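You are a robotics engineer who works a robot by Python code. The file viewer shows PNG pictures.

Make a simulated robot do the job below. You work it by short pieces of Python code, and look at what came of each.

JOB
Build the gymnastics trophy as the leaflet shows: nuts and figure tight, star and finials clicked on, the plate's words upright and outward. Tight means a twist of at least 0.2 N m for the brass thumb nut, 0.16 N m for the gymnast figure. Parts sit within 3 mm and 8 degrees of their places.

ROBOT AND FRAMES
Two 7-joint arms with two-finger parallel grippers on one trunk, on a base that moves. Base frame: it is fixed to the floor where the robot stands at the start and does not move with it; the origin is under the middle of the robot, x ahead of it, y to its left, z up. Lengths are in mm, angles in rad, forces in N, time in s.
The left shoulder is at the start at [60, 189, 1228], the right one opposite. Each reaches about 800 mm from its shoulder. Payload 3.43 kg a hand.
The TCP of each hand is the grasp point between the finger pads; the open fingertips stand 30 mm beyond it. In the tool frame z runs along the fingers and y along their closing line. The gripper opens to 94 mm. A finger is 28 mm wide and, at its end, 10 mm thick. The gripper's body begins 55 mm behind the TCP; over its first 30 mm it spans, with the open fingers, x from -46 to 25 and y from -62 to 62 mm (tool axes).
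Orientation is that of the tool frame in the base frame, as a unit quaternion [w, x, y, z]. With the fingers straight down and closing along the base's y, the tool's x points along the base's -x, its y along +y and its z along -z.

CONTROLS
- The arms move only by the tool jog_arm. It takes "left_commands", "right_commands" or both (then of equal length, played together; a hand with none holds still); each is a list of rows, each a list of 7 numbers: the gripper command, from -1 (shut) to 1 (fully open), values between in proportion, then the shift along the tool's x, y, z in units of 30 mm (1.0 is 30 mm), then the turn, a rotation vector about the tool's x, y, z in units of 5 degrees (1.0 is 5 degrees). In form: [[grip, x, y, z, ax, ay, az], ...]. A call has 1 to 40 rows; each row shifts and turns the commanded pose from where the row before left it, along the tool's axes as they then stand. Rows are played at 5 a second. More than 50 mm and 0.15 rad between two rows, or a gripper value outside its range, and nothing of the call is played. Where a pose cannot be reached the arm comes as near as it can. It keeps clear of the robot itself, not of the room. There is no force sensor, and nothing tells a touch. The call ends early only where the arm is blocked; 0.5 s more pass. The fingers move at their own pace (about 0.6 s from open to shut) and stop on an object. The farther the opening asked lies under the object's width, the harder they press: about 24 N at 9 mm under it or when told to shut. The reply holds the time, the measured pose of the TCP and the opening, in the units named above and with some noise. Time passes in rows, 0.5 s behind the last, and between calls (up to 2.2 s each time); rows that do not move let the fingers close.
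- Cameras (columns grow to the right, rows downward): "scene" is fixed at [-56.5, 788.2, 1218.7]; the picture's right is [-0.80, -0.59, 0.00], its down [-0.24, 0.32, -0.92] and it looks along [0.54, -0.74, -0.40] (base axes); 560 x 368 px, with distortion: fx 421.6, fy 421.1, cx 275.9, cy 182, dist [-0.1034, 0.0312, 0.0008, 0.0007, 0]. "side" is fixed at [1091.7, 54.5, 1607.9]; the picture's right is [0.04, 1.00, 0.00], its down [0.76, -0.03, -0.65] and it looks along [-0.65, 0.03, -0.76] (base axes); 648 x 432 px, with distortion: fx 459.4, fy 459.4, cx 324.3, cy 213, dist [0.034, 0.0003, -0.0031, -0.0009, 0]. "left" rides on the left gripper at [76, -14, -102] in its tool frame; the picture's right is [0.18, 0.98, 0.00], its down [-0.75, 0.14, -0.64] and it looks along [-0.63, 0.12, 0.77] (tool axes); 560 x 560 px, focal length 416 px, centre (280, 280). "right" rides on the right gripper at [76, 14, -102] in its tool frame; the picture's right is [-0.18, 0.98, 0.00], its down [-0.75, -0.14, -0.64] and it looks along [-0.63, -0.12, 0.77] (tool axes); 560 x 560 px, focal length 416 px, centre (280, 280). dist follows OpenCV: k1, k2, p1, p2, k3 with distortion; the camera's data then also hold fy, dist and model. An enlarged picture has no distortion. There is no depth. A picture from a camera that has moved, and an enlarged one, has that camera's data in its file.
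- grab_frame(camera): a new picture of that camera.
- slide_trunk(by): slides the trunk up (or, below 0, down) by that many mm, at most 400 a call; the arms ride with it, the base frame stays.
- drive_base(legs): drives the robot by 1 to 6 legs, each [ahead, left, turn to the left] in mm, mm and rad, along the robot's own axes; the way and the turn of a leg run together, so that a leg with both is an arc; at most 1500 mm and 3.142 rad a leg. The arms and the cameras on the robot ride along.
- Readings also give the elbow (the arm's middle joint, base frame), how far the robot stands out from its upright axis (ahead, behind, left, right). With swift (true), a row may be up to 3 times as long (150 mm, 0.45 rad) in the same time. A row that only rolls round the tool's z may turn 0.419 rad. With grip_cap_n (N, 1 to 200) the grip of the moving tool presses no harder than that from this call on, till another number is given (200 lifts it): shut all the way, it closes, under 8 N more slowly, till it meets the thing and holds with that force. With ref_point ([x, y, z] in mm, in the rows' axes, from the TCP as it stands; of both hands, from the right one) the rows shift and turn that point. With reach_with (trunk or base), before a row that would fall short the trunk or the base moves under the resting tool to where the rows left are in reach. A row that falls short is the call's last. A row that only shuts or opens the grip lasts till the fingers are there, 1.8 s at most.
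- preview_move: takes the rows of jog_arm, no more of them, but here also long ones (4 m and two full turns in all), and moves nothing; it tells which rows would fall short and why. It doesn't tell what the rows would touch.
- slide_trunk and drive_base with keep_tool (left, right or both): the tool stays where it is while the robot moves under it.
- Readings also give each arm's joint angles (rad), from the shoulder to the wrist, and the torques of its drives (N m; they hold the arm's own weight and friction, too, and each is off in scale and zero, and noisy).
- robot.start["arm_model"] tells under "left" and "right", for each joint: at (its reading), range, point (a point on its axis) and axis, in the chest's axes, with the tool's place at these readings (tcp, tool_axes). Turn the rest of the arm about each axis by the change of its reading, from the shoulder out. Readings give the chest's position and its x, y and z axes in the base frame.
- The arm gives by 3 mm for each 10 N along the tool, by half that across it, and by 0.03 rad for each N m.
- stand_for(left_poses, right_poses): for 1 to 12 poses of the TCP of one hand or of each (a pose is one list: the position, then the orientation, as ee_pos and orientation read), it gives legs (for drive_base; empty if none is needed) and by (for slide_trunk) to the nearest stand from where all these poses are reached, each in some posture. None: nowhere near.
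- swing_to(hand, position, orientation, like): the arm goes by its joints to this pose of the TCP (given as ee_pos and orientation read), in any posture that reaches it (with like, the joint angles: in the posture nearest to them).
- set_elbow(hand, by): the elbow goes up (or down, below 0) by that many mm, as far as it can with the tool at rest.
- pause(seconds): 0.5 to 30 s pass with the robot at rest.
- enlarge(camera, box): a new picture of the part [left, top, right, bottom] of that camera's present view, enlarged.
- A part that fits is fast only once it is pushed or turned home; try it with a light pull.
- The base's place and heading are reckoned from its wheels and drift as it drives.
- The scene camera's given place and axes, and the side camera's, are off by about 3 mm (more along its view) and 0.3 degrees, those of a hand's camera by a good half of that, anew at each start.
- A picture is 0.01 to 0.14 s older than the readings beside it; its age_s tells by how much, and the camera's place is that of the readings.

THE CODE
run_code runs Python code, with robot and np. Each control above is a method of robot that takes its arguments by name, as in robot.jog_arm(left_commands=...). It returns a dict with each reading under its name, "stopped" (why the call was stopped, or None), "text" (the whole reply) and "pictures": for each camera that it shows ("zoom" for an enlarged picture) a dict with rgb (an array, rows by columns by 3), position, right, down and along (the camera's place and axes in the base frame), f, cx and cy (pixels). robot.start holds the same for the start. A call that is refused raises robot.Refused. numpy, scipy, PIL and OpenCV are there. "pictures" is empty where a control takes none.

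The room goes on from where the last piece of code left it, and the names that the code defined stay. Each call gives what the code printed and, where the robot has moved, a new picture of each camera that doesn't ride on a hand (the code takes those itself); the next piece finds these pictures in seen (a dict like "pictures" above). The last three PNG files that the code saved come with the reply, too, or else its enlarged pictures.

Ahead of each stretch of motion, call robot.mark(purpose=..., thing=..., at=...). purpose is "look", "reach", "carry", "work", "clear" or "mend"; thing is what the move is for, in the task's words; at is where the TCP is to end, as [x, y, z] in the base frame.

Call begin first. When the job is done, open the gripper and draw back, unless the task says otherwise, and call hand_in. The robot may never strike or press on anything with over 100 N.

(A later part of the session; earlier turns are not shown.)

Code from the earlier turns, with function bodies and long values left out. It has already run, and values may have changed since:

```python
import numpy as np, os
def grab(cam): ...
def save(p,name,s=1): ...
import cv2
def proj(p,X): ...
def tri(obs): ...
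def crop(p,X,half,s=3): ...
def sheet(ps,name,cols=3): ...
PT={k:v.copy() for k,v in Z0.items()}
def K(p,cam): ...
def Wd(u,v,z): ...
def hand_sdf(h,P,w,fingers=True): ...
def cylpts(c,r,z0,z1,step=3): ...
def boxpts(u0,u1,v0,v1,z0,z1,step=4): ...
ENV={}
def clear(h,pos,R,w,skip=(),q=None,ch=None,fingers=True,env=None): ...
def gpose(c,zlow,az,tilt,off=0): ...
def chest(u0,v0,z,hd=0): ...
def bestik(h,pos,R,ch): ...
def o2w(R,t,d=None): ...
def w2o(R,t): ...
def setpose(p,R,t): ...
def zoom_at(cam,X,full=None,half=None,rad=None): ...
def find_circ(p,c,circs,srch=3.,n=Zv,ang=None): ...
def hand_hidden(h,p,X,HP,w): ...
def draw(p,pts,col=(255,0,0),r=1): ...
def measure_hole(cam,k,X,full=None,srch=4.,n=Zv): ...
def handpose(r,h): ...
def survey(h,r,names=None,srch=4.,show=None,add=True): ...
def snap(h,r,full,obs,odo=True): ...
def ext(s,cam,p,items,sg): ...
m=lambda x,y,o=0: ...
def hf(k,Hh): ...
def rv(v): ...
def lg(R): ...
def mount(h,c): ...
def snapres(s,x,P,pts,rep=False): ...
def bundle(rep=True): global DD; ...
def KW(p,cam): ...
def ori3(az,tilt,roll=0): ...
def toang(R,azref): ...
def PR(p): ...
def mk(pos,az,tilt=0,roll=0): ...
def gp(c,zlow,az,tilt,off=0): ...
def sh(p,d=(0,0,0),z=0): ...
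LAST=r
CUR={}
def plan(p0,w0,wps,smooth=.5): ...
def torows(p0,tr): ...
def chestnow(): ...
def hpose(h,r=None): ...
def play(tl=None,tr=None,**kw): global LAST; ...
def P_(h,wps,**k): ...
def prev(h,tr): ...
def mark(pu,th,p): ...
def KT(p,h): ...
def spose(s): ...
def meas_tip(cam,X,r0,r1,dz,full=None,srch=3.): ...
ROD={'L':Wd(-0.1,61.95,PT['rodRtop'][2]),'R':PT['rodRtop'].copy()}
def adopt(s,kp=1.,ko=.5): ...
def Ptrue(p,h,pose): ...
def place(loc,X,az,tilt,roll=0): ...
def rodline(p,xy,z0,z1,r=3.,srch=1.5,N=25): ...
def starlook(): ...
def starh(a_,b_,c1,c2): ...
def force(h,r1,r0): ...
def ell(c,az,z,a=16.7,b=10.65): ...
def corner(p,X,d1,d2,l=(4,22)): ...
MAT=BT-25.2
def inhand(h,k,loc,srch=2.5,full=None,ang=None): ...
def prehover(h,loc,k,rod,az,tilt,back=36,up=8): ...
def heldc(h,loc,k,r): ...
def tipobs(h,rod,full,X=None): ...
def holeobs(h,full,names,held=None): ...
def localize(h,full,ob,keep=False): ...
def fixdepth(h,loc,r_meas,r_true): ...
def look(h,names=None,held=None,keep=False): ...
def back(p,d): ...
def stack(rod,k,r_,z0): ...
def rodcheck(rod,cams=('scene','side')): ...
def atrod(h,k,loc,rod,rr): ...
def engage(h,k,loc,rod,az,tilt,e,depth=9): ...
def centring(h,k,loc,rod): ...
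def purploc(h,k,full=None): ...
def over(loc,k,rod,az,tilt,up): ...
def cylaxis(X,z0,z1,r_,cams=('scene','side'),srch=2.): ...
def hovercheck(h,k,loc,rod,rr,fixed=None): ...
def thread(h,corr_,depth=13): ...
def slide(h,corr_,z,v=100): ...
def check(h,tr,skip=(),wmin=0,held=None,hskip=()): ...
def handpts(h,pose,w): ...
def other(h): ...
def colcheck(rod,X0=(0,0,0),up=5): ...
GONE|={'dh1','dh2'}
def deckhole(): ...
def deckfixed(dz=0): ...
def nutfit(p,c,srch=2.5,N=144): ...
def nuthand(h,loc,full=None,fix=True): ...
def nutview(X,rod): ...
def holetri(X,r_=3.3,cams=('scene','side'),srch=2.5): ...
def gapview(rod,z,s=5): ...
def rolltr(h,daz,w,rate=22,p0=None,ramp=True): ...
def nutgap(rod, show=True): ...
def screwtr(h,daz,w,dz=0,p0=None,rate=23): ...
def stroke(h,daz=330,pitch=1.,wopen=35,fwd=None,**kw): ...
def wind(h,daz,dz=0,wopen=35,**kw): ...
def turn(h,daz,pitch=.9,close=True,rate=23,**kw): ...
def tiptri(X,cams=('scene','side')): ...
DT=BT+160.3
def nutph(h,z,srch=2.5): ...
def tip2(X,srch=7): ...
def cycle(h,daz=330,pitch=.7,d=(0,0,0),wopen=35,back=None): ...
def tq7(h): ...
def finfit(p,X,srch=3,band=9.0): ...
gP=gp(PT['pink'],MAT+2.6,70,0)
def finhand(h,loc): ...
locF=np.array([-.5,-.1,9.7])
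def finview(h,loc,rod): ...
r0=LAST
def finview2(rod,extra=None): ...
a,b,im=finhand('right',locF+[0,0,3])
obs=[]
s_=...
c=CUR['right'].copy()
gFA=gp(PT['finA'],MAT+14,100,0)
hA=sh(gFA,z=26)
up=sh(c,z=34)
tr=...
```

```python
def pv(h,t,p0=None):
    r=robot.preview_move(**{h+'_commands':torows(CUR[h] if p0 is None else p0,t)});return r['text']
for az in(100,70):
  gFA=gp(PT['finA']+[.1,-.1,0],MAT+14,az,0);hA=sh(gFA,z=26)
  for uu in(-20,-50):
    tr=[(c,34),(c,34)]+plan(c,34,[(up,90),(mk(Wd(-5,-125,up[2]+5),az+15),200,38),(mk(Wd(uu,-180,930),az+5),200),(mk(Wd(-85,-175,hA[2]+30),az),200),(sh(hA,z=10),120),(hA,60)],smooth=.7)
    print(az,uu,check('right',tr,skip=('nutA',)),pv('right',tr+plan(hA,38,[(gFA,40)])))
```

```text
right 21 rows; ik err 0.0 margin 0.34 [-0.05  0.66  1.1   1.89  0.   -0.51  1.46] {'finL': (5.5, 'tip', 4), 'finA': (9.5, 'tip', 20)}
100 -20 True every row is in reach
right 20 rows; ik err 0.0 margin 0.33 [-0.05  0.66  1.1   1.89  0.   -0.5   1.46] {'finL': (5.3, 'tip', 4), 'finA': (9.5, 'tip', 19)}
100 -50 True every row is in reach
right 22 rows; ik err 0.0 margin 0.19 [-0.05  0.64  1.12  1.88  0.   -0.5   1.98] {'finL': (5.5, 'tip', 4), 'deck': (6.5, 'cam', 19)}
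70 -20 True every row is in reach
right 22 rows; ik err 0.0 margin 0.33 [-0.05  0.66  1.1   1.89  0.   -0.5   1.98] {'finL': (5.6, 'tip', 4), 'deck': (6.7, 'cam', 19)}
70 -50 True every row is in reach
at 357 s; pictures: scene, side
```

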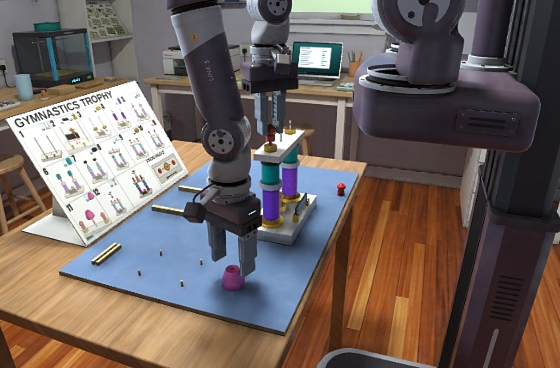

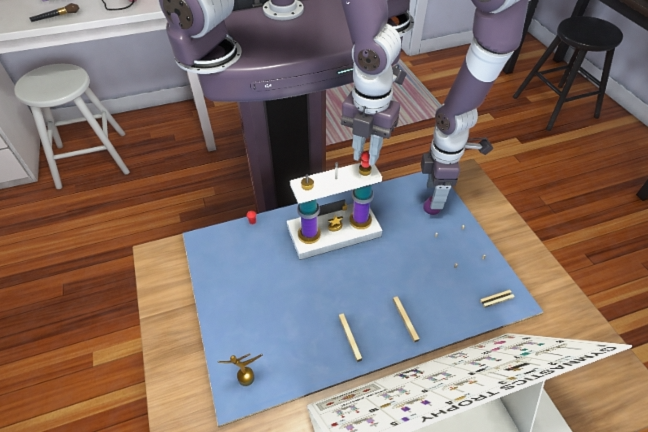

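```python
az=104
gFA=gp(PT['finA']+[.1,-.1,0],MAT+14,az,0);hA=sh(gFA,z=26);up=sh(c,z=38)
tr=plan(c,34,[(up,90),(mk(Wd(-8,-125,up[2]+3),az+12),200,38),(mk(Wd(-50,-182,930),az+3),200),(mk(Wd(-88,-175,hA[2]+30),az),200),(sh(hA,z=10),120),(hA,60)],smooth=.7)
other('right');ok2=check('right',tr,skip=('nutA','finA')) and check('right',tr,skip=('nutA',));txt=pv('right',tr+plan(hA,38,[(gFA,40)]));print(txt)
CUR['left'][:3]+=[-1.4,-.3,1.6]
tl=P_('left',[(sh(gP,z=12),50),(gP,24)],smooth=.4);other('left');ok1=check('left',tl,skip=('pink',))
if ok1 and ok2 and 'every row' in txt:
    mark('clear','finial',up)
    play(tr=[(c,34),(c,34)],grip_cap_n=200)
    mark('reach','finial',hA)
    play(tr=tr,tl=[(CUR['left'].copy(),58)]*(len(tr)-len(tl)-5)+tl+[(gP,0)]*5)
    full=grab('right');X=PT['finA']+[0.1,-.1,.3]
    z=zoom_at('right',X-[0,0,8],full,half=55);p=Ptrue(z,'right',CUR['right']);f,o,im=finfit(p,X)
    locP=np.array([0,0,gP[2]-PT['pink'][2]]);l,im2,o2=inhand('left','pink',locP)
    sheet([im,im2]+finview2('L')[:1],'a.png')
```

```text
right 19 rows; ik err 0.0 margin 0.32 [-0.05  0.66  1.1   1.89  0.   -0.5   1.39] {'finL': (5.9, 'tip', 2)}
right 19 rows; ik err 0.0 margin 0.32 [-0.05  0.66  1.1   1.89  0.   -0.5   1.39] {'finL': (5.9, 'tip', 2), 'finA': (9.5, 'tip', 18)}
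every row is in reach
left 7 rows; ik err 0.0 margin 0.77 [ 0.21  0.94  0.73  1.69  0.   -0.22 -2.14] {}
right t 357.5 uvz [  -0.8   63.1 1012.3] [135.   0.   0.] meas-cmd [ 0.83  0.91  0.52  0.01 -0.14  0.08] w 33.7 q [-0.775, 0.606, 0.066, 2.098, -0.01, 0.372, 1.576] tq [-0.31, -11.81, -7.6, -2.59, 0.08, 0.01, -0.01]
left t 361.6 uvz [  0.6 252.3 791. ] [70.  0.  0.] meas-cmd [-1.24  1.03 -0.05 -0.02 -0.24 -0.25] w 40.6 q [0.218, 0.935, 0.738, 1.693, -0.016, -0.227, -2.129] tq [0.46, -10.42, -5.08, 0.66, 0.03, 0.04, 0.05]
right t 361.6 uvz [-102.9 -171.7  828.4] [104.   0.   0.] meas-cmd [ 1.14  0.81  0.05  0.33 -0.06  0.1 ] w 37.8 q [-0.059, 0.949, 0.705, 2.15, 0.003, -0.663, 1.384] tq [-0.15, -10.1, -3.42, 2.69, 0.06, -0.03, -0.03]
  top [-0.94  1.19  0.  ] r 1.96 res 0.01 rim [-0.81  0.96 -9.  ] r 10.82 res 0.04
  inhand pink [-0.87  0.31  0.64] hole-rim [ 0.   -0.02] r 3.79 12.01 res 0.02 0.02
at 362 s; pictures: scene, side, a.png
```

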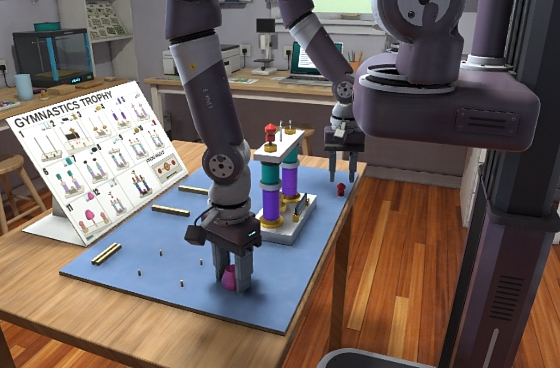

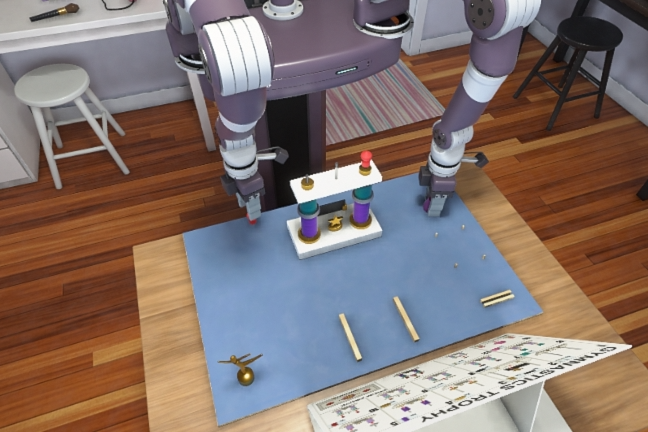

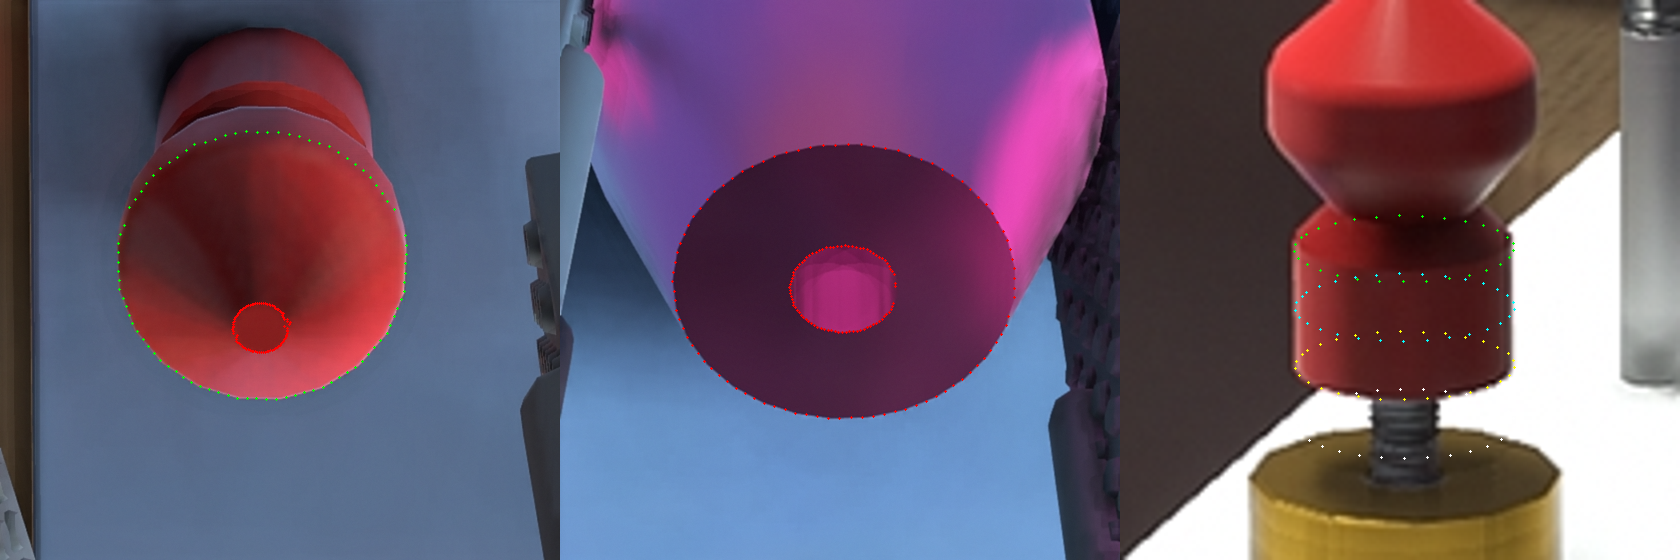

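```python
locP=l.copy()
CUR['right'][:3]+=[.6,-.4,.6]
t=P_('right',[(sh(gFA,z=11),45),(gFA,25)],smooth=.35)
other('right')
if check('right',t,skip=('finA',)):
    mark('reach','finial',gFA);play(tr=t+[(gFA,0)])
    a,b,im=finhand('right',locF)
    locF=np.array([a[0],-.1,9.7])
    hv=over(locF,'finA','R',135,0,5)
    c=CUR['right'].copy()
    t=P_('right',[(sh(c,z=30),110),(mk(Wd(-82,-175,862),104),180),(mk(Wd(-42,-178,940),108),200),(mk(Wd(-12,-140,hv[2]+22),120),200),(sh(hv,z=24),160),(sh(hv,z=10),60),(hv,24)],smooth=.7)
    ok=check('right',t,skip=('finA',),wmin=21,held=heldc('right',locF,'finA',11));txt=pv('right',t);print(txt)
    if ok and 'every row' in txt and 19<LAST['right_width']<22.5:
        mark('carry','finial',hv);play(tr=t);GONE.add('finA');ENV.pop('finA')
        a,b,im=finhand('right',locF);sheet(finview('right',locF,'R')+[im],'a.png')
```

```text
right 6 rows; ik err 0.0 margin 0.49 [-0.07  0.88  0.95  1.9   0.   -0.59  1.4 ] {}
right t 363.6 uvz [-102.9 -171.7  802.4] [104.   0.   0.] meas-cmd [-1.06 -0.27 -0.95  0.33 -0.11  0.2 ] w 20.3 q [-0.066, 1.042, 0.721, 2.054, 0.003, -0.672, 1.393] tq [0.12, -9.96, -3.15, 2.53, 0.08, 0.01, -0.03]
  top [ 0.06 -0.17  0.  ] r 1.98 res 0.01 rim [ 0.15 -0.42 -9.  ] r 11.11 res 0.05
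  in hand top [-0.68 -0.13  9.7 ] rim [-0.94 -0.19 18.7 ]
right 17 rows; ik err 0.0 margin 0.32 [-0.45  0.22  0.49  2.14  0.    0.29  1.24] {'held-rodR': (4.7, 16), 'rodR': (20.1, 'tip', 16)}
every row is in reach
right t 367.3 uvz [  -1.2  -60.6 1023.3] [135.   0.   0.] meas-cmd [-1.45  0.82  0.02  0.01  0.    0.  ] w 20.3 q [-0.454, 0.36, 0.239, 2.297, -0.005, 0.246, 1.251] tq [-0.36, -9.74, -6.9, -2.27, 0.18, -0.07, -0.04]
  top [-0.   -0.01  0.  ] r 1.98 res 0.01 rim [ 0.18 -0.07 -9.  ] r 11.08 res 0.05
  in hand top [-0.67 -0.11  9.7 ] rim [-0.87 -0.08 18.7 ]
at 367 s; pictures: scene, side, a.png
```

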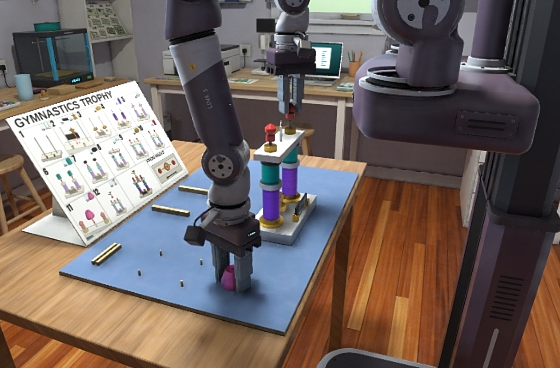

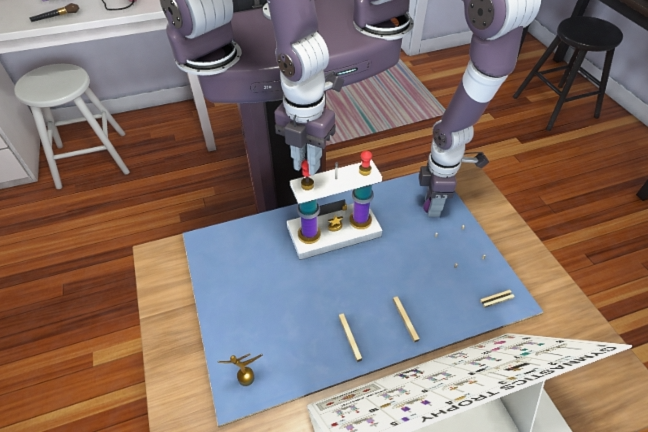

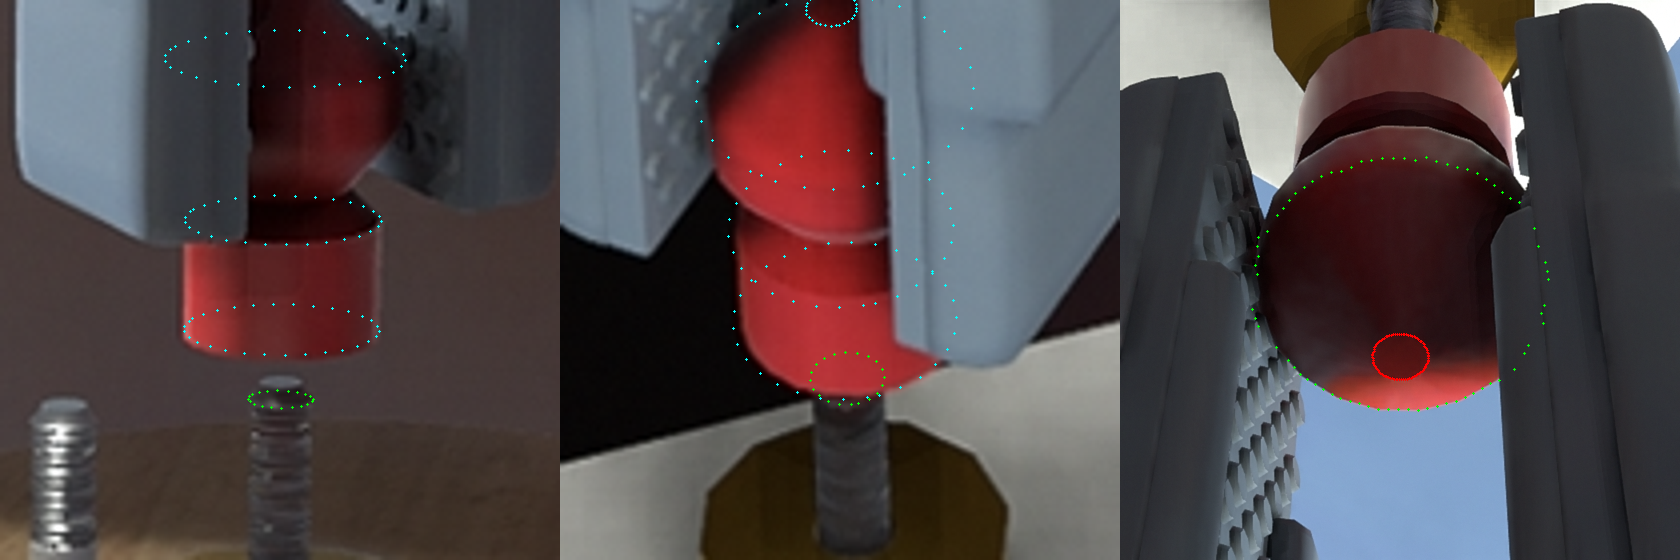

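```python
r0=LAST
c=sh(CUR['right'],[.25,-.35,0])
mark('carry','finial',sh(c,z=-11))
play(tr=P_('right',[(sh(c,z=-1.5),10),(sh(c,z=-11),18)],smooth=.3))
F=force('right',LAST,r0);print(F)
if abs(F[2])<4 and (hpose('right')-CUR['right'])[2]<2.2:
    c=CUR['right'].copy();d_=c.copy();d_[2]=998.6
    mark('work','finial',d_)
    play(tr=P_('right',[(d_,14)],smooth=.3));print(force('right',LAST,r0))
a,b,im=finhand('right',locF);sheet(finview2('R')+[im],'a.png')
```

```text
right t 368.6 uvz [  -1.   -61.  1012.3] [135.   0.   0.] meas-cmd [-0.5   0.46 -0.38  0.01  0.    0.  ] w 20.3 q [-0.452, 0.387, 0.257, 2.286, -0.005, 0.209, 1.248] tq [-0.61, -9.49, -6.5, -1.99, -0.03, -0.09, 0.01]
[-0.4  0.6  1.4]
right t 370.0 uvz [ -1.  -61.  998.6] [135.   0.   0.] meas-cmd [ 0.    0.56  7.9   0.01 -0.19 -0.17] w 20.6 q [-0.452, 0.407, 0.269, 2.274, -0.014, 0.188, 1.257] tq [-0.96, -3.69, -2.64, -1.13, 0.2, -0.53, 0.02]
[-0.4 -2.8 23.8]
  top [ 1.27 -0.91  0.  ] r 2.02 res 0.01 rim [ 1.29 -1.02 -9.  ] r 11.26 res 0.06
  in hand top [-2.22 -0.3   9.7 ] rim [-2.29 -0.39 18.7 ]
at 370 s; pictures: scene, side, a.png
```

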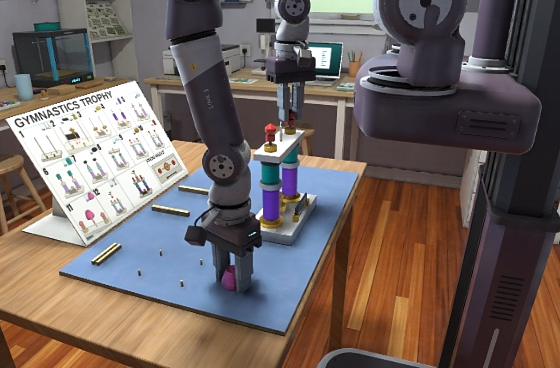

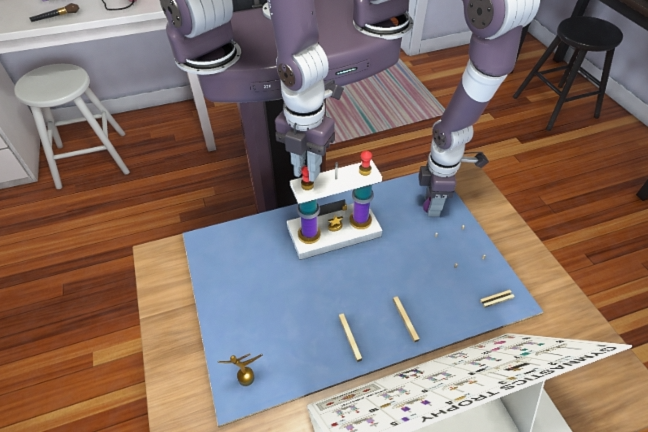

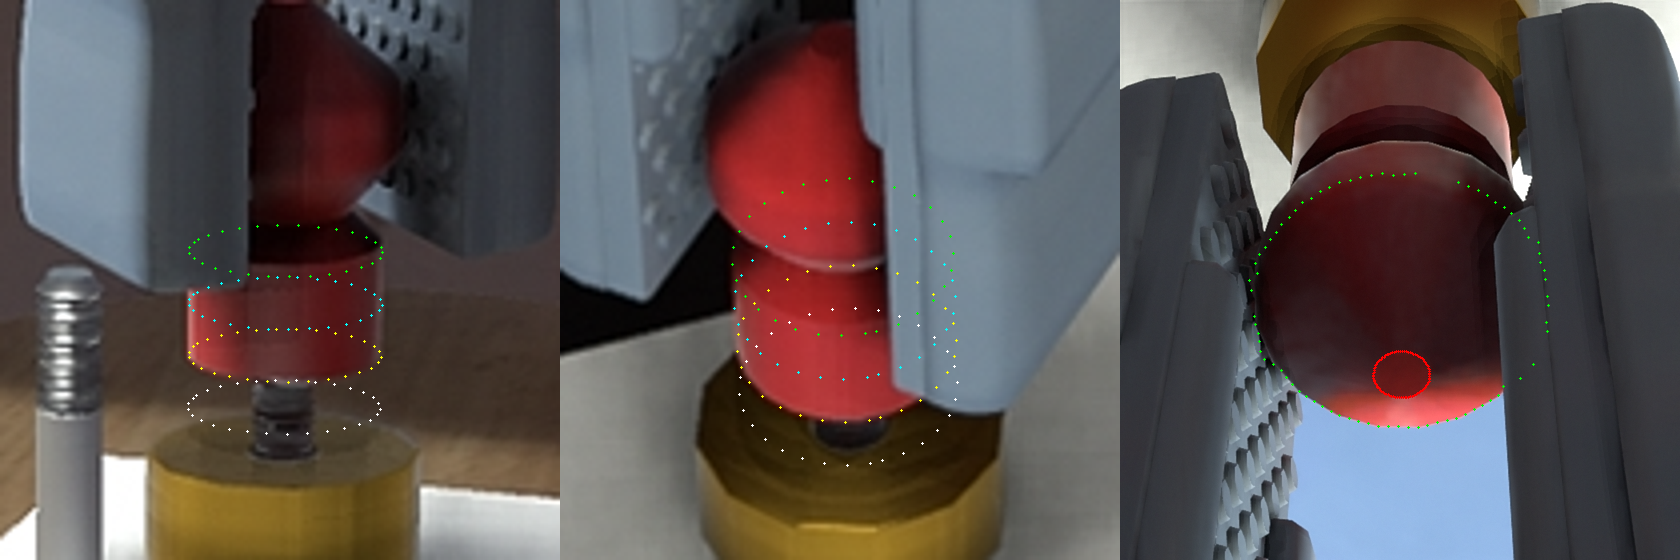

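```python
c=CUR['right'].copy();s_=sh(c,z=7)
mark('work','finial',sh(s_,z=5.5))
play(tr=P_('right',[(s_,25)],smooth=.25))
play(tr=[(s_,0),(s_,0)]+plan(s_,0,[(sh(s_,z=5.5),10)],smooth=.25),grip_cap_n=1)
print(force('right',LAST,r0))
a,b,im=finhand('right',locF+[0,0,2]);sheet(finview2('R')+[im],'a.png')
```

```text
right t 370.8 uvz [  -1.   -61.  1005.6] [135.   0.   0.] meas-cmd [-0.    0.46  0.9  -0.12 -0.31 -0.19] w 20.7 q [-0.452, 0.401, 0.269, 2.279, -0.009, 0.187, 1.251] tq [-0.75, -9.61, -5.93, -1.43, 0.12, 0.19, 0.03]
right t 372.3 uvz [  -1.   -61.  1011.1] [135.   0.   0.] meas-cmd [ 0.2   0.86 -1.    0.01 -0.22 -0.06] w 21.7 q [-0.452, 0.387, 0.265, 2.286, -0.01, 0.197, 1.251] tq [0.41, -10.33, -6.57, -0.62, -0.03, 0.69, 0.03]
[ 0.6  5.2 -4.8]
  top [ 0.34 -0.13  0.  ] r 1.98 res 0.01 rim [ 0.47 -0.21 -9.  ] r 11.08 res 0.04
  in hand top [-1.04 -0.05 11.7 ] rim [-1.19 -0.06 20.7 ]
at 372 s; pictures: scene, side, a.png
```

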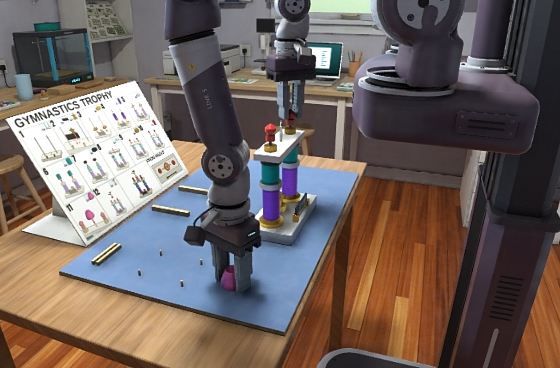

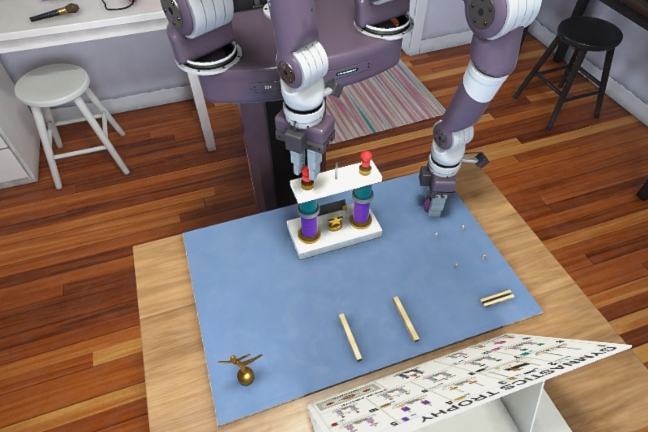

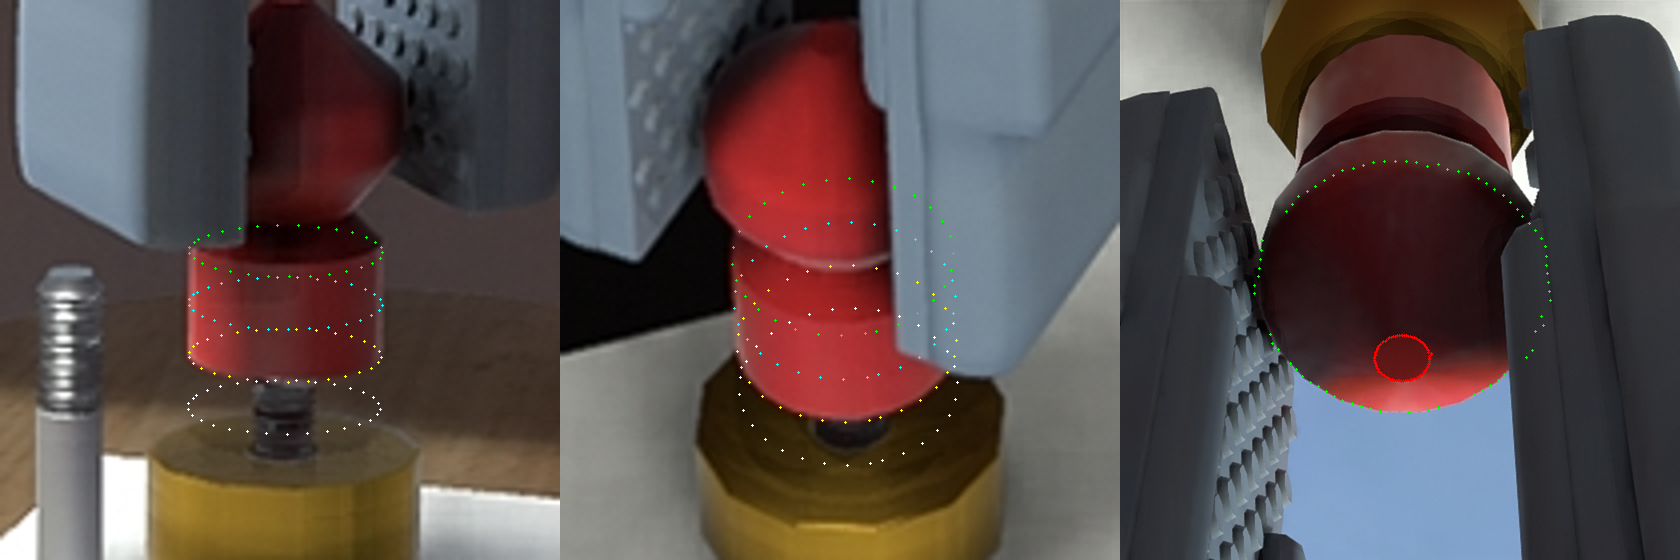

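```python
ENV['finR']=cylpts(ROD['R'],11,ROD['R'][2]-10,ROD['R'][2]+24.5)
X=np.array([763.5,-80.2,MAT+56])
FP={}
for cam in('scene','side'):
    p=K(zoom_at(cam,X,rad=None),cam)
    FP[cam]=crop(p,X,150 if cam=='scene' else 170,3)
    q=FP[cam]
    print(cam,q['rgb'].shape)
def grid(q):
    im=q['rgb'].copy()
    for a in range(0,im.shape[0],100):
        cv2.line(im,(a,0),(a,8),(255,255,255),1);cv2.line(im,(0,a),(8,a),(255,255,255),1)
    return im
sheet([grid(FP['scene']),grid(FP['side'])[:900,:1020]],'a.png',2) if False else None
im=np.zeros((1020,1920,3),np.uint8);im[:900,:900]=grid(FP['scene']);im[:,900:]=grid(FP['side']);save(im,'a.png')
```

```text
scene (900, 900, 3)
side (1020, 1020, 3)
at 372 s; pictures: a.png
```

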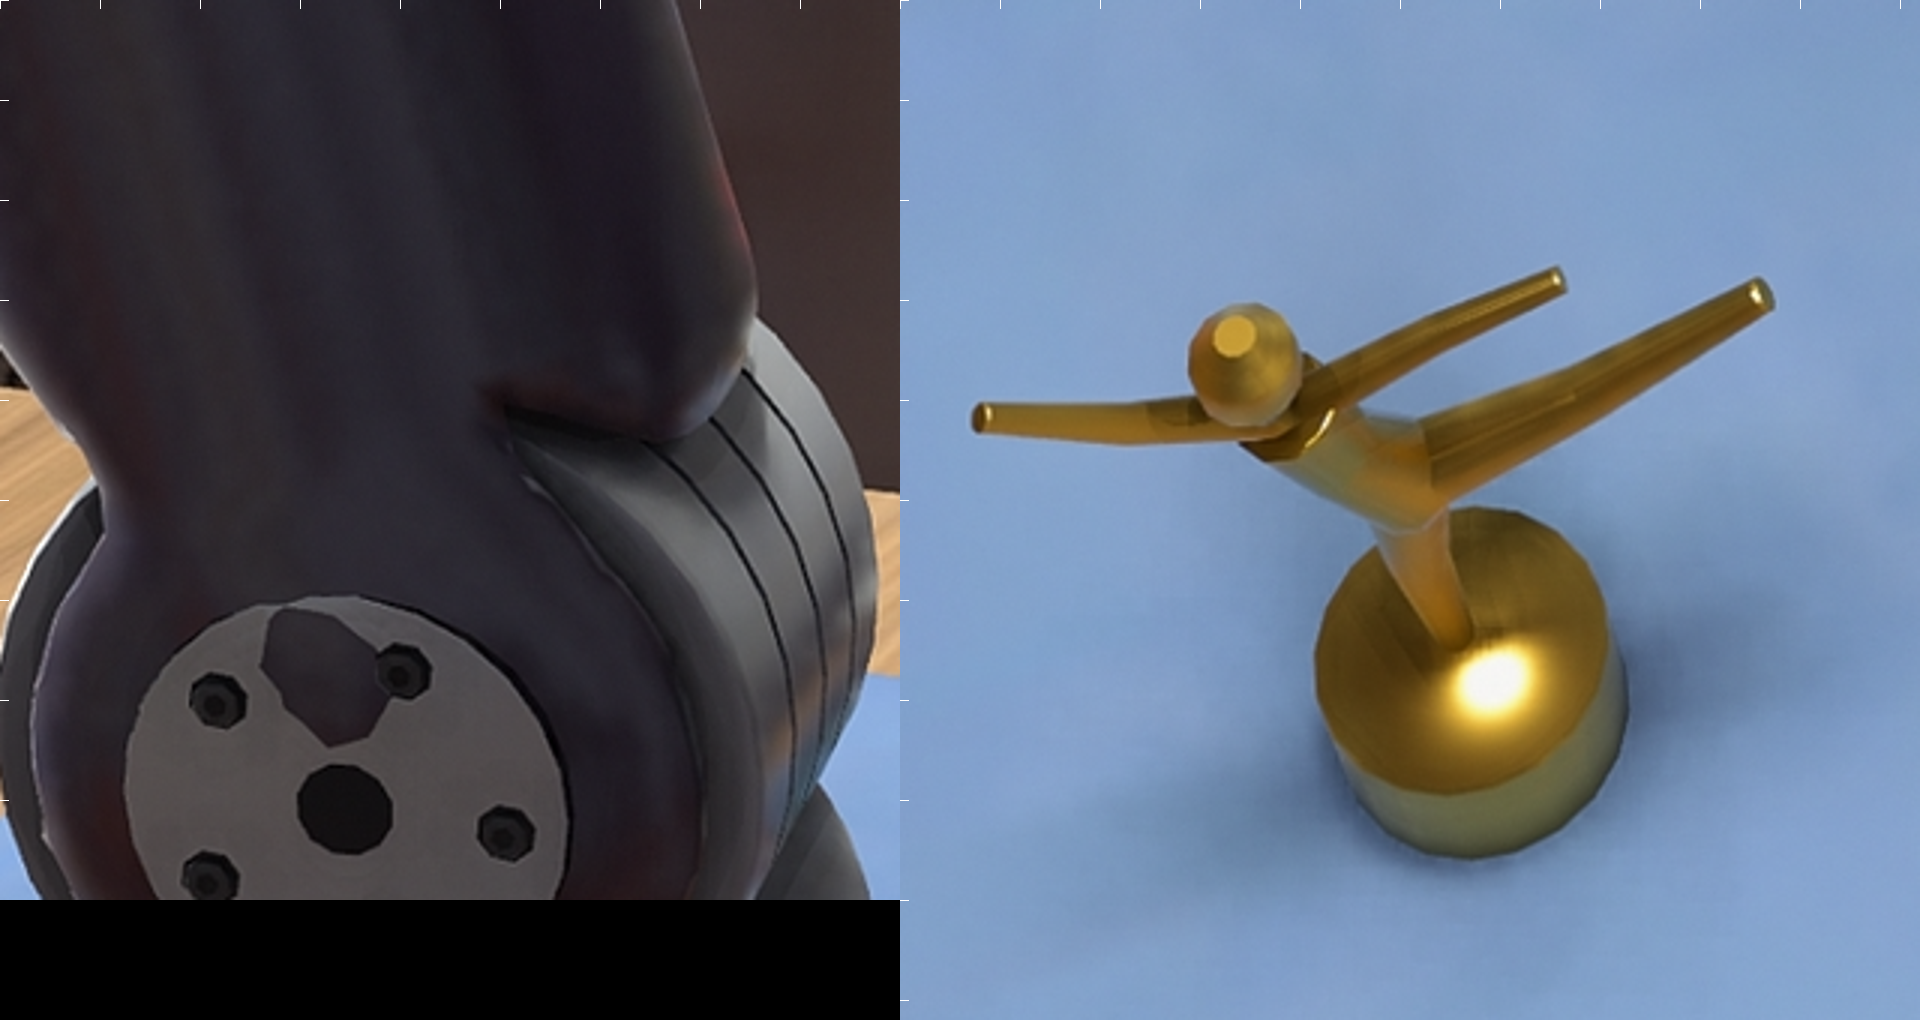

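```python
FIG=np.array([763.5,-80.2,MAT])
c=CUR['right'].copy();up=sh(c,z=36)
hF=mk(FIG+[0,0,125+30],270)
tr=plan(c,34,[(up,90),(mk(Wd(90,-150,up[2]+5),175),200,44),(mk(Wd(235,-255,hF[2]+50),245),200),(hF,90)],smooth=.7)
ENV.pop('hand',None);ok2=check('right',tr,skip=('nutB',));t2=pv('right',tr);print(t2)
hv=over(locP,'pink','S',135,0,5);cl=CUR['left'].copy()
tl=plan(cl,0,[(sh(cl,z=40),110),(mk(Wd(0,190,985),95),220),(mk(Wd(0,115,hv[2]+30),112),200),(sh(hv,z=26),170),(sh(hv,z=10),60),(hv,24)],smooth=.7)
ok1=check('left',tl,skip=('pink',),wmin=41,held=heldc('left',locP,'pink',21));t1=pv('left',tl);print(t1)
for i in range(0,min(len(tl),len(tr)),2): print(i,round(float(np.linalg.norm(tl[i][0][:2]-tr[i][0][:2]))),end='; ')
if ok1 and ok2 and 'every' in t1 and 'every' in t2:
    mark('clear','finial',up)
    play(tr=[(c,34),(c,34)],grip_cap_n=200)
    mark('carry','riser',hv)
    play(tl=tl,tr=tr);GONE.add('pink');ENV.pop('pink')
    l,im,o=inhand('left','pink',locP)
    tt,R=PR(CUR['left']);X=tt+R@l
    Y,er,ims=holetri(X,3.67);print('holetri',(Y-X).round(2),er,'vs stud',(Y-ROD['S']).round(2))
    ims2=[]
    for cam in('scene','side'):
        p=crop(K(zoom_at(cam,X-[0,0,20]),cam),X-[0,0,20],110,2)
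        for dz,r_ in((32,21),(0,12),(0,3.67)): p=draw(p,proj(p,ell(X,0,X[2]-dz,r_,r_))[::2],(0,255,255))
        ims2.append(draw(p,proj(p,ell(ROD['S'],0,ROD['S'][2]-1.6,3,3))[::3],(0,255,0)))
    sheet(ims2+[im]+ims,'a.png')
```

```text
right 23 rows; ik err 0.0 margin 0.22 [ 0.18  1.24 -0.02  1.18 -0.    0.74 -1.75] {'finR': (5.9, 'tip', 0)}
every row is in reach
left 19 rows; ik err 0.0 margin 0.36 [-0.68  0.36  0.35  2.05  0.    0.38 -0.12] {'finL': (22.5, 'tip', 15), 'deck': (18.2, 'tip', 18), 'held-deck': (4.4, 18), 'held-stud': (4.6, 18)}
left hand would fall short: row 14 (row 14: the arm would meet the other arm; short by 17.0 mm and 0.052 rad; no clear posture reaches the last pose from here; it does with the base -100.0 mm ahead and 0.0 to the left; it does with the tool turned by [-0.227, 0.122, 0.0] rad about the base axes; with reach_with the robot looks for a place from which the rows are in reach)
0 313; 2 313; 4 315; 6 320; 8 312; 10 290; 12 272; 14 291; 16 329; 18 357;
at 372 s; pictures: scene, side
```

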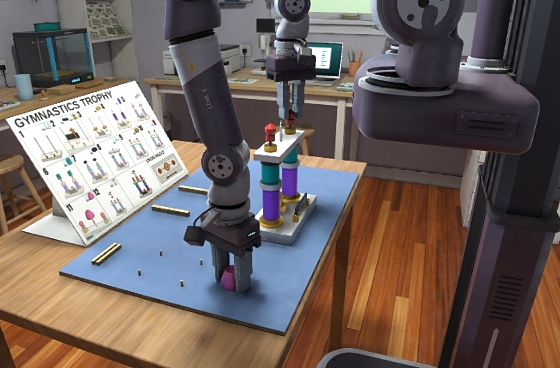

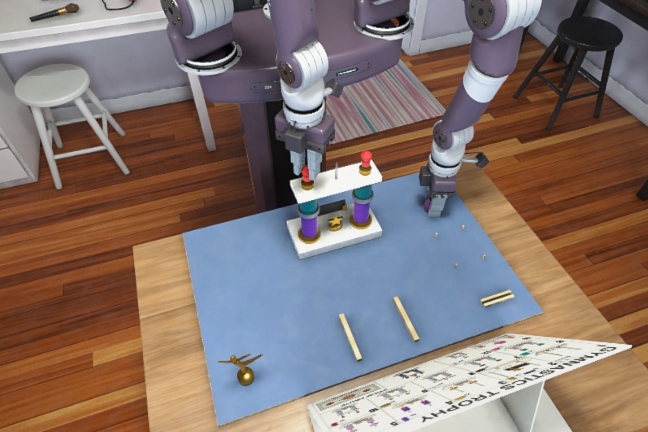

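```python
tl2=[(cl,0)]*(len(tr)-len(tl))+tl
t1=robot.preview_move(left_commands=torows(CUR['left'],tl2),right_commands=torows(CUR['right'],tr))['text'];print(t1)
def pinkview(l):
    tt,R=PR(CUR['left']);X=tt+R@l;ims2=[]
    for cam in('scene','side'):
        p=crop(K(zoom_at(cam,X-[0,0,20]),cam),X-[0,0,20],93,3)
        for dz,r_ in((32,21),(0,12),(0,3.67)): p=draw(p,proj(p,ell(X,0,X[2]-dz,r_,r_))[::2],(0,255,255))
        ims2.append(draw(p,proj(p,ell(ROD['S'],0,ROD['S'][2]-1.6,3,3))[::3],(0,255,0)))
    return ims2
if ok1 and ok2 and 'every' in t1:
    mark('clear','finial',up)
    play(tr=[(c,34),(c,34)],grip_cap_n=200)
    mark('carry','riser',hv)
    play(tl=tl2,tr=tr);GONE.add('pink');ENV.pop('pink')
    l,im,o=inhand('left','pink',locP)
    tt,R=PR(CUR['left']);X=tt+R@l
    Y,er,ims=holetri(X,3.67);print('holetri',(Y-X).round(2),er,'vs stud',(Y-ROD['S']).round(2))
    sheet(pinkview(l)+[im]+ims,'a.png')
```

```text
every row is in reach
right t 373.4 uvz [  -1.   -61.  1011.1] [135.   0.   0.] meas-cmd [-0.11 -0.34 -0.2  -0.13 -0.22 -0.06] w 33.6 q [-0.452, 0.386, 0.264, 2.286, -0.012, 0.202, 1.253] tq [-0.25, -9.96, -6.83, -2.21, 0.08, 0.06, 0.02]
left t 379.0 uvz [  -1.5    0.6 1025.7] [135.   0.   0.] meas-cmd [ 1.36 -0.23  0.61  0.12 -0.11 -0.03] w 40.6 q [-0.675, 0.314, 0.417, 2.021, -0.003, 0.387, -0.112] tq [0.92, -9.24, -7.25, -2.45, -0.03, 0.12, 0.02]
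right t 379.0 uvz [ 263.  -270.3  913.4] [270.   0.   0.] meas-cmd [-0.52 -1.17 -1.15  0.14 -0.09 -0.07] w 43.8 q [0.178, 1.208, 0.037, 1.164, 0.002, 0.733, -1.749] tq [-0.4, -17.95, -10.16, -4.12, 0.01, -0.03, 0.01]
  inhand pink [-1.05  0.31  0.64] hole-rim [0.03 0.01] r 3.76 12.02 res 0.02 0.01
holetri [-0.26 -1.53  0.84] [0.13, 0.13] vs stud [-0.1  -1.61 37.84]
at 379 s; pictures: scene, side, a.png
```

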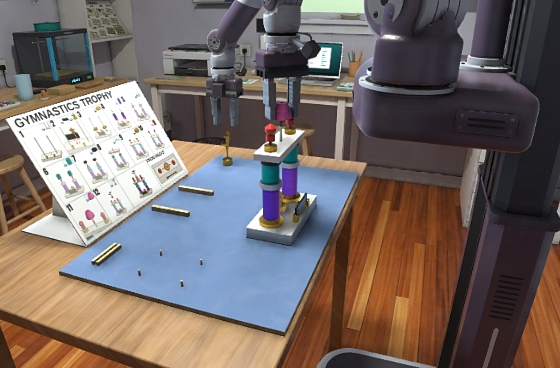

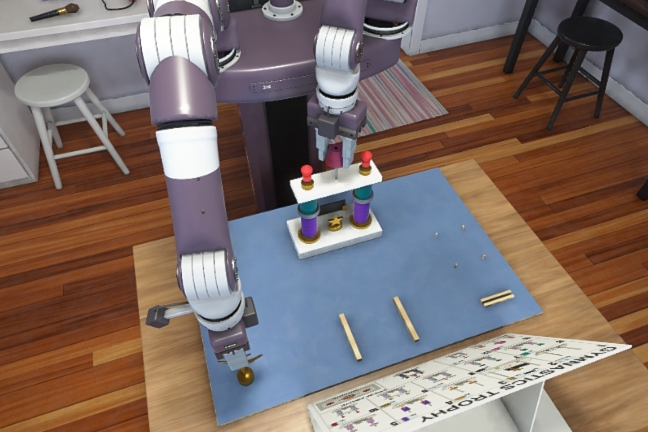

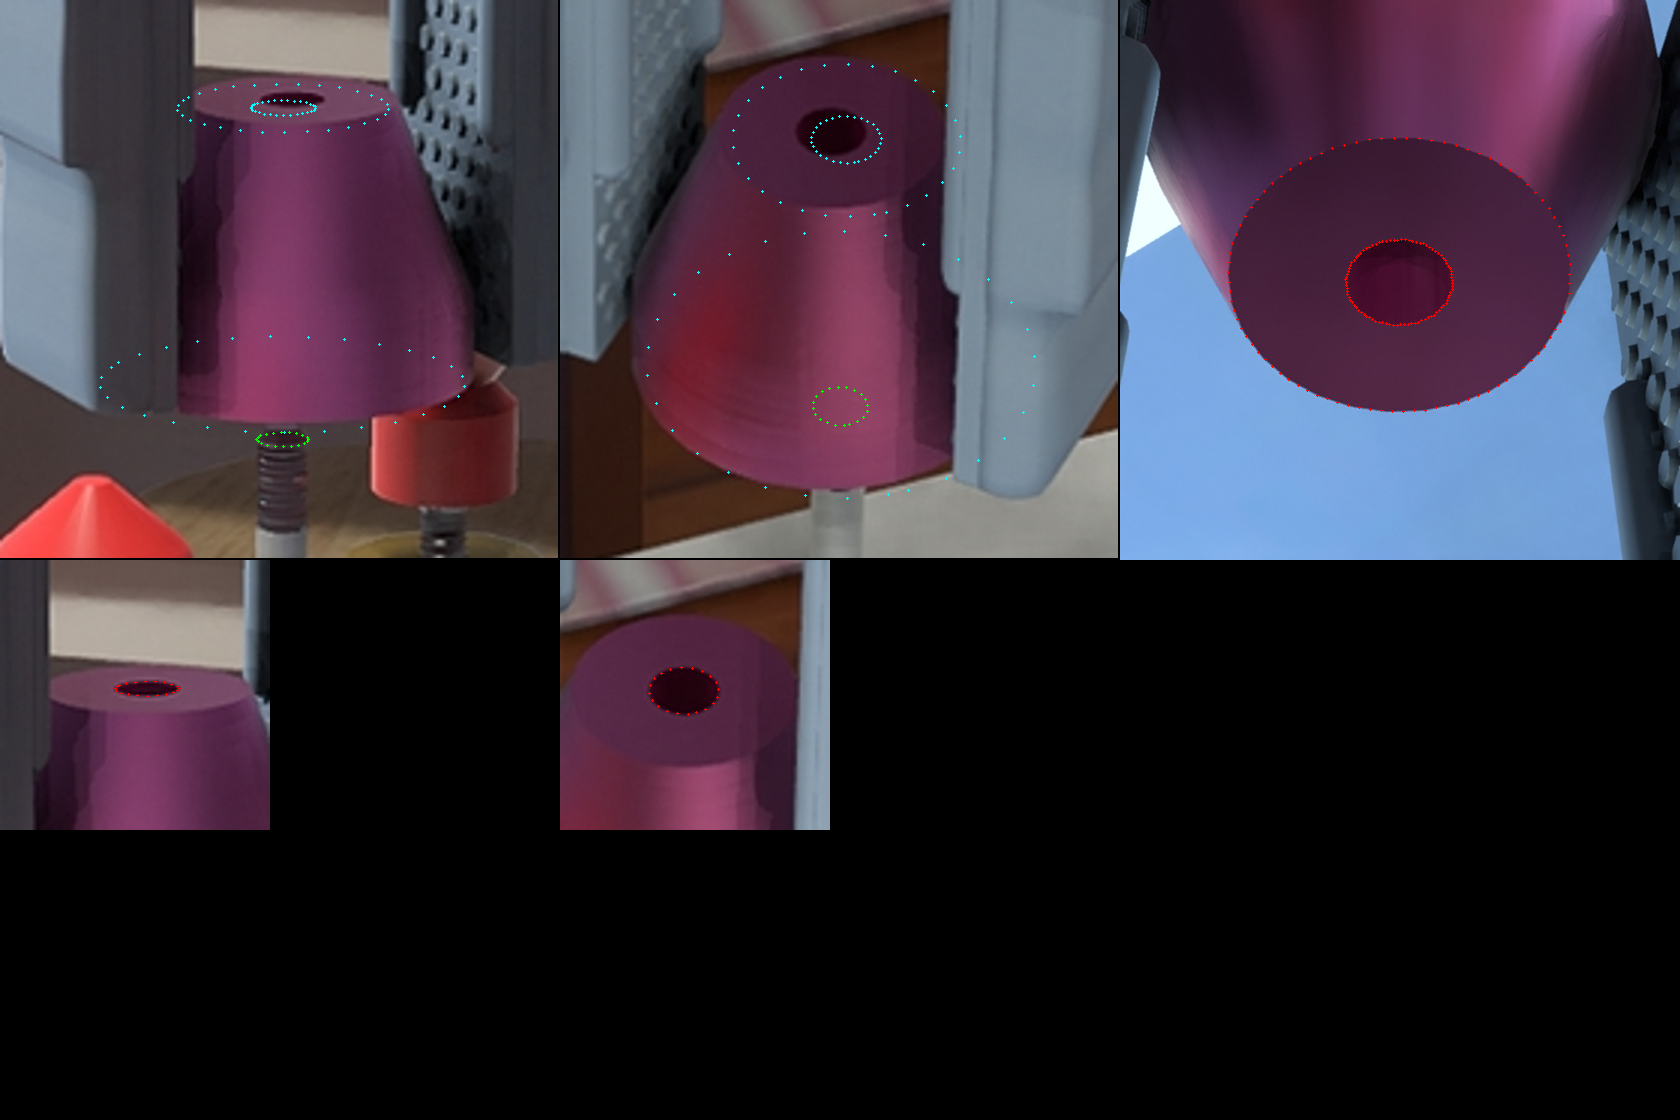

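```python
r0=LAST;zs=DT+32.6-.8-.5
mark('carry','riser',mk([*ROD['S'][:2],zs],135))
thread('left',np.array([.1,1.3,0]),14)
F=force('left',LAST,r0);print(F)
tt,R=PR(CUR['left']);X=tt+R@l
Y,er,ims=holetri(X,3.67);print('holetri',(Y-X).round(2),er,'vs stud',(Y-ROD['S']).round(2))
if abs(F[2])<4 and (Y-X)[2]<2:
    slide('left',-.6*np.r_[(Y-ROD['S'])[:2],0],zs,v=60);print(force('left',LAST,r0))
    tt,R=PR(CUR['left']);X=tt+R@l
l2,im,o=inhand('left','pink',locP)
sheet(pinkview(l)+[im],'a.png')
```

```text
left t 380.5 uvz [  -1.     1.8 1011.7] [135.   0.   0.] meas-cmd [ 1.47 -0.73 -1.09  0.12  0.    0.  ] w 40.6 q [-0.668, 0.349, 0.44, 2.007, -0.003, 0.346, -0.119] tq [0.67, -9.14, -7.12, -2.52, -0.06, -0.02, 0.08]
[-0.5  0.4  1.1]
holetri [ 0.49 -0.59 -0.11] [0.15, 0.15] vs stud [ 0.75  0.63 22.89]
left t 382.1 uvz [ -1.6   1.5 975.2] [135.   0.   0.] meas-cmd [ 2.32 -0.96 -0.05  0.12  0.    0.  ] w 40.6 q [-0.668, 0.435, 0.487, 1.967, -0.005, 0.251, -0.117] tq [0.39, -10.19, -7.26, -2.03, -0.1, -0.16, 0.09]
[-0.1  0.9 -0.4]
  inhand pink [-1.05  0.31  0.64] hole-rim [0.13 0.05] r 3.71 12.02 res 0.06 0.01
at 382 s; pictures: scene, side, a.png
```

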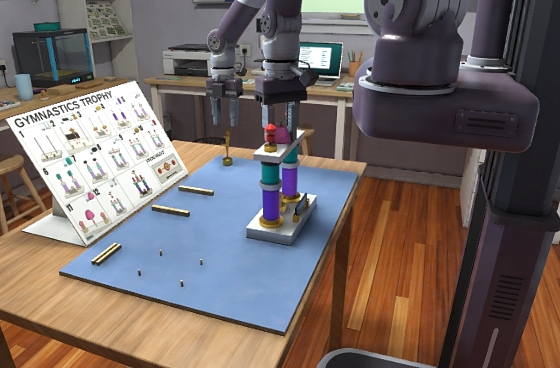

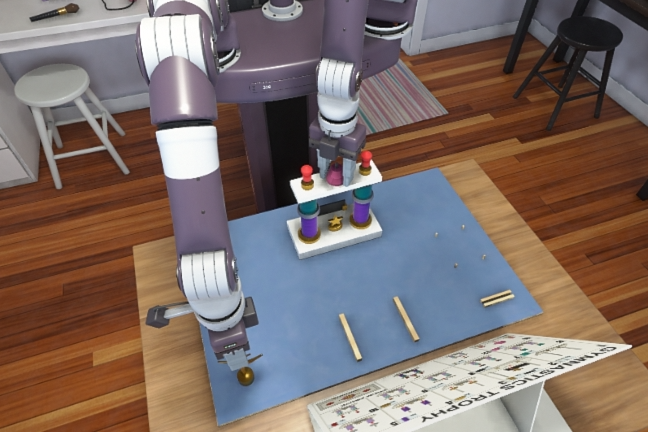

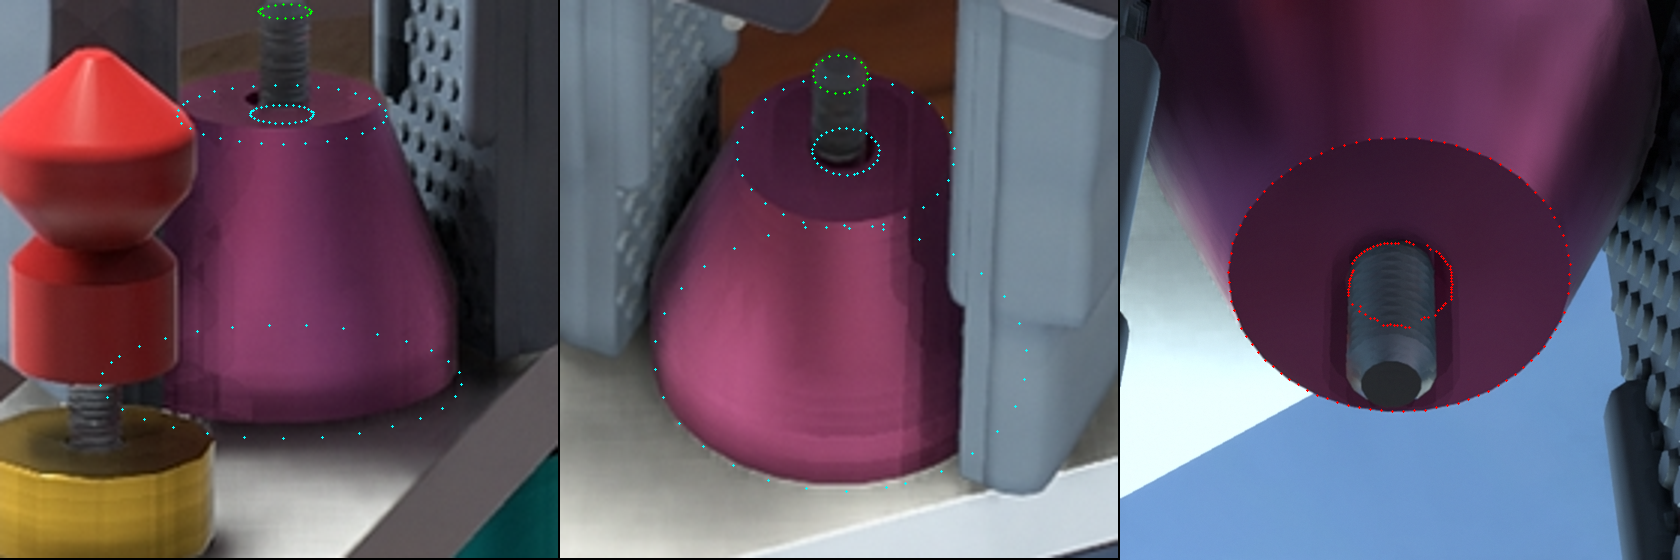

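```python
ENV['riser']=np.vstack([cylpts(ROD['S'],21,DT,DT+8),cylpts(ROD['S'],16.5,DT+8,DT+20),cylpts(ROD['S'],13,DT+20,DT+32)])
c=CUR['left'].copy();up=sh(c,z=72);rest=mk(Wd(70,300,1045),135)
tl=[(c,53),(c,53)]+plan(c,53,[(up,100),(rest,200)],smooth=.6)
other('left');ok=check('left',tl);t1=pv('left',tl);print(t1)
if 'every' in t1 and check('left',tl,skip=('deck',)):
    mark('clear','riser',rest);play(tl=tl)
    X=FIG+[0,0,56];FP['scene']=crop(K(zoom_at('scene',X),'scene'),X,150,3)
    full=grab('right');FP['hand']=Ptrue(full,'right',CUR['right'])
    z=zoom_at('right',X,full,half=110);FP['hz']=Ptrue(z,'right',CUR['right'])
    im=np.zeros((1120,1460,3),np.uint8);im[:900,:900]=grid(FP['scene']);im[:560,900:]=full['rgb'];im[560:,900:]=z['rgb'];save(im,'a.png')
```

```text
left 17 rows; ik err 0.0 margin 0.41 [ 0.32  0.39  0.25  2.03 -0.    0.47 -1.1 ] {'deck': (0.6, 'tip', 0), 'riser': (5.2, 'tip', 3), 'finL': (16.8, 'tip', 7)}
every row is in reach
left 17 rows; ik err 0.0 margin 0.41 [ 0.32  0.39  0.25  2.03 -0.    0.47 -1.1 ] {'riser': (5.2, 'tip', 0), 'finL': (16.8, 'tip', 7)}
left t 386.6 uvz [  70.  300. 1045.] [135.   0.   0.] meas-cmd [-1.9  -0.34 -0.9   0.12  0.    0.  ] w 52.7 q [0.312, 0.314, 0.391, 1.951, -0.002, 0.483, -1.101] tq [0.39, -8.97, -7.31, -3.19, 0.0, 0.02, 0.08]
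at 387 s; pictures: scene, side, a.png
```

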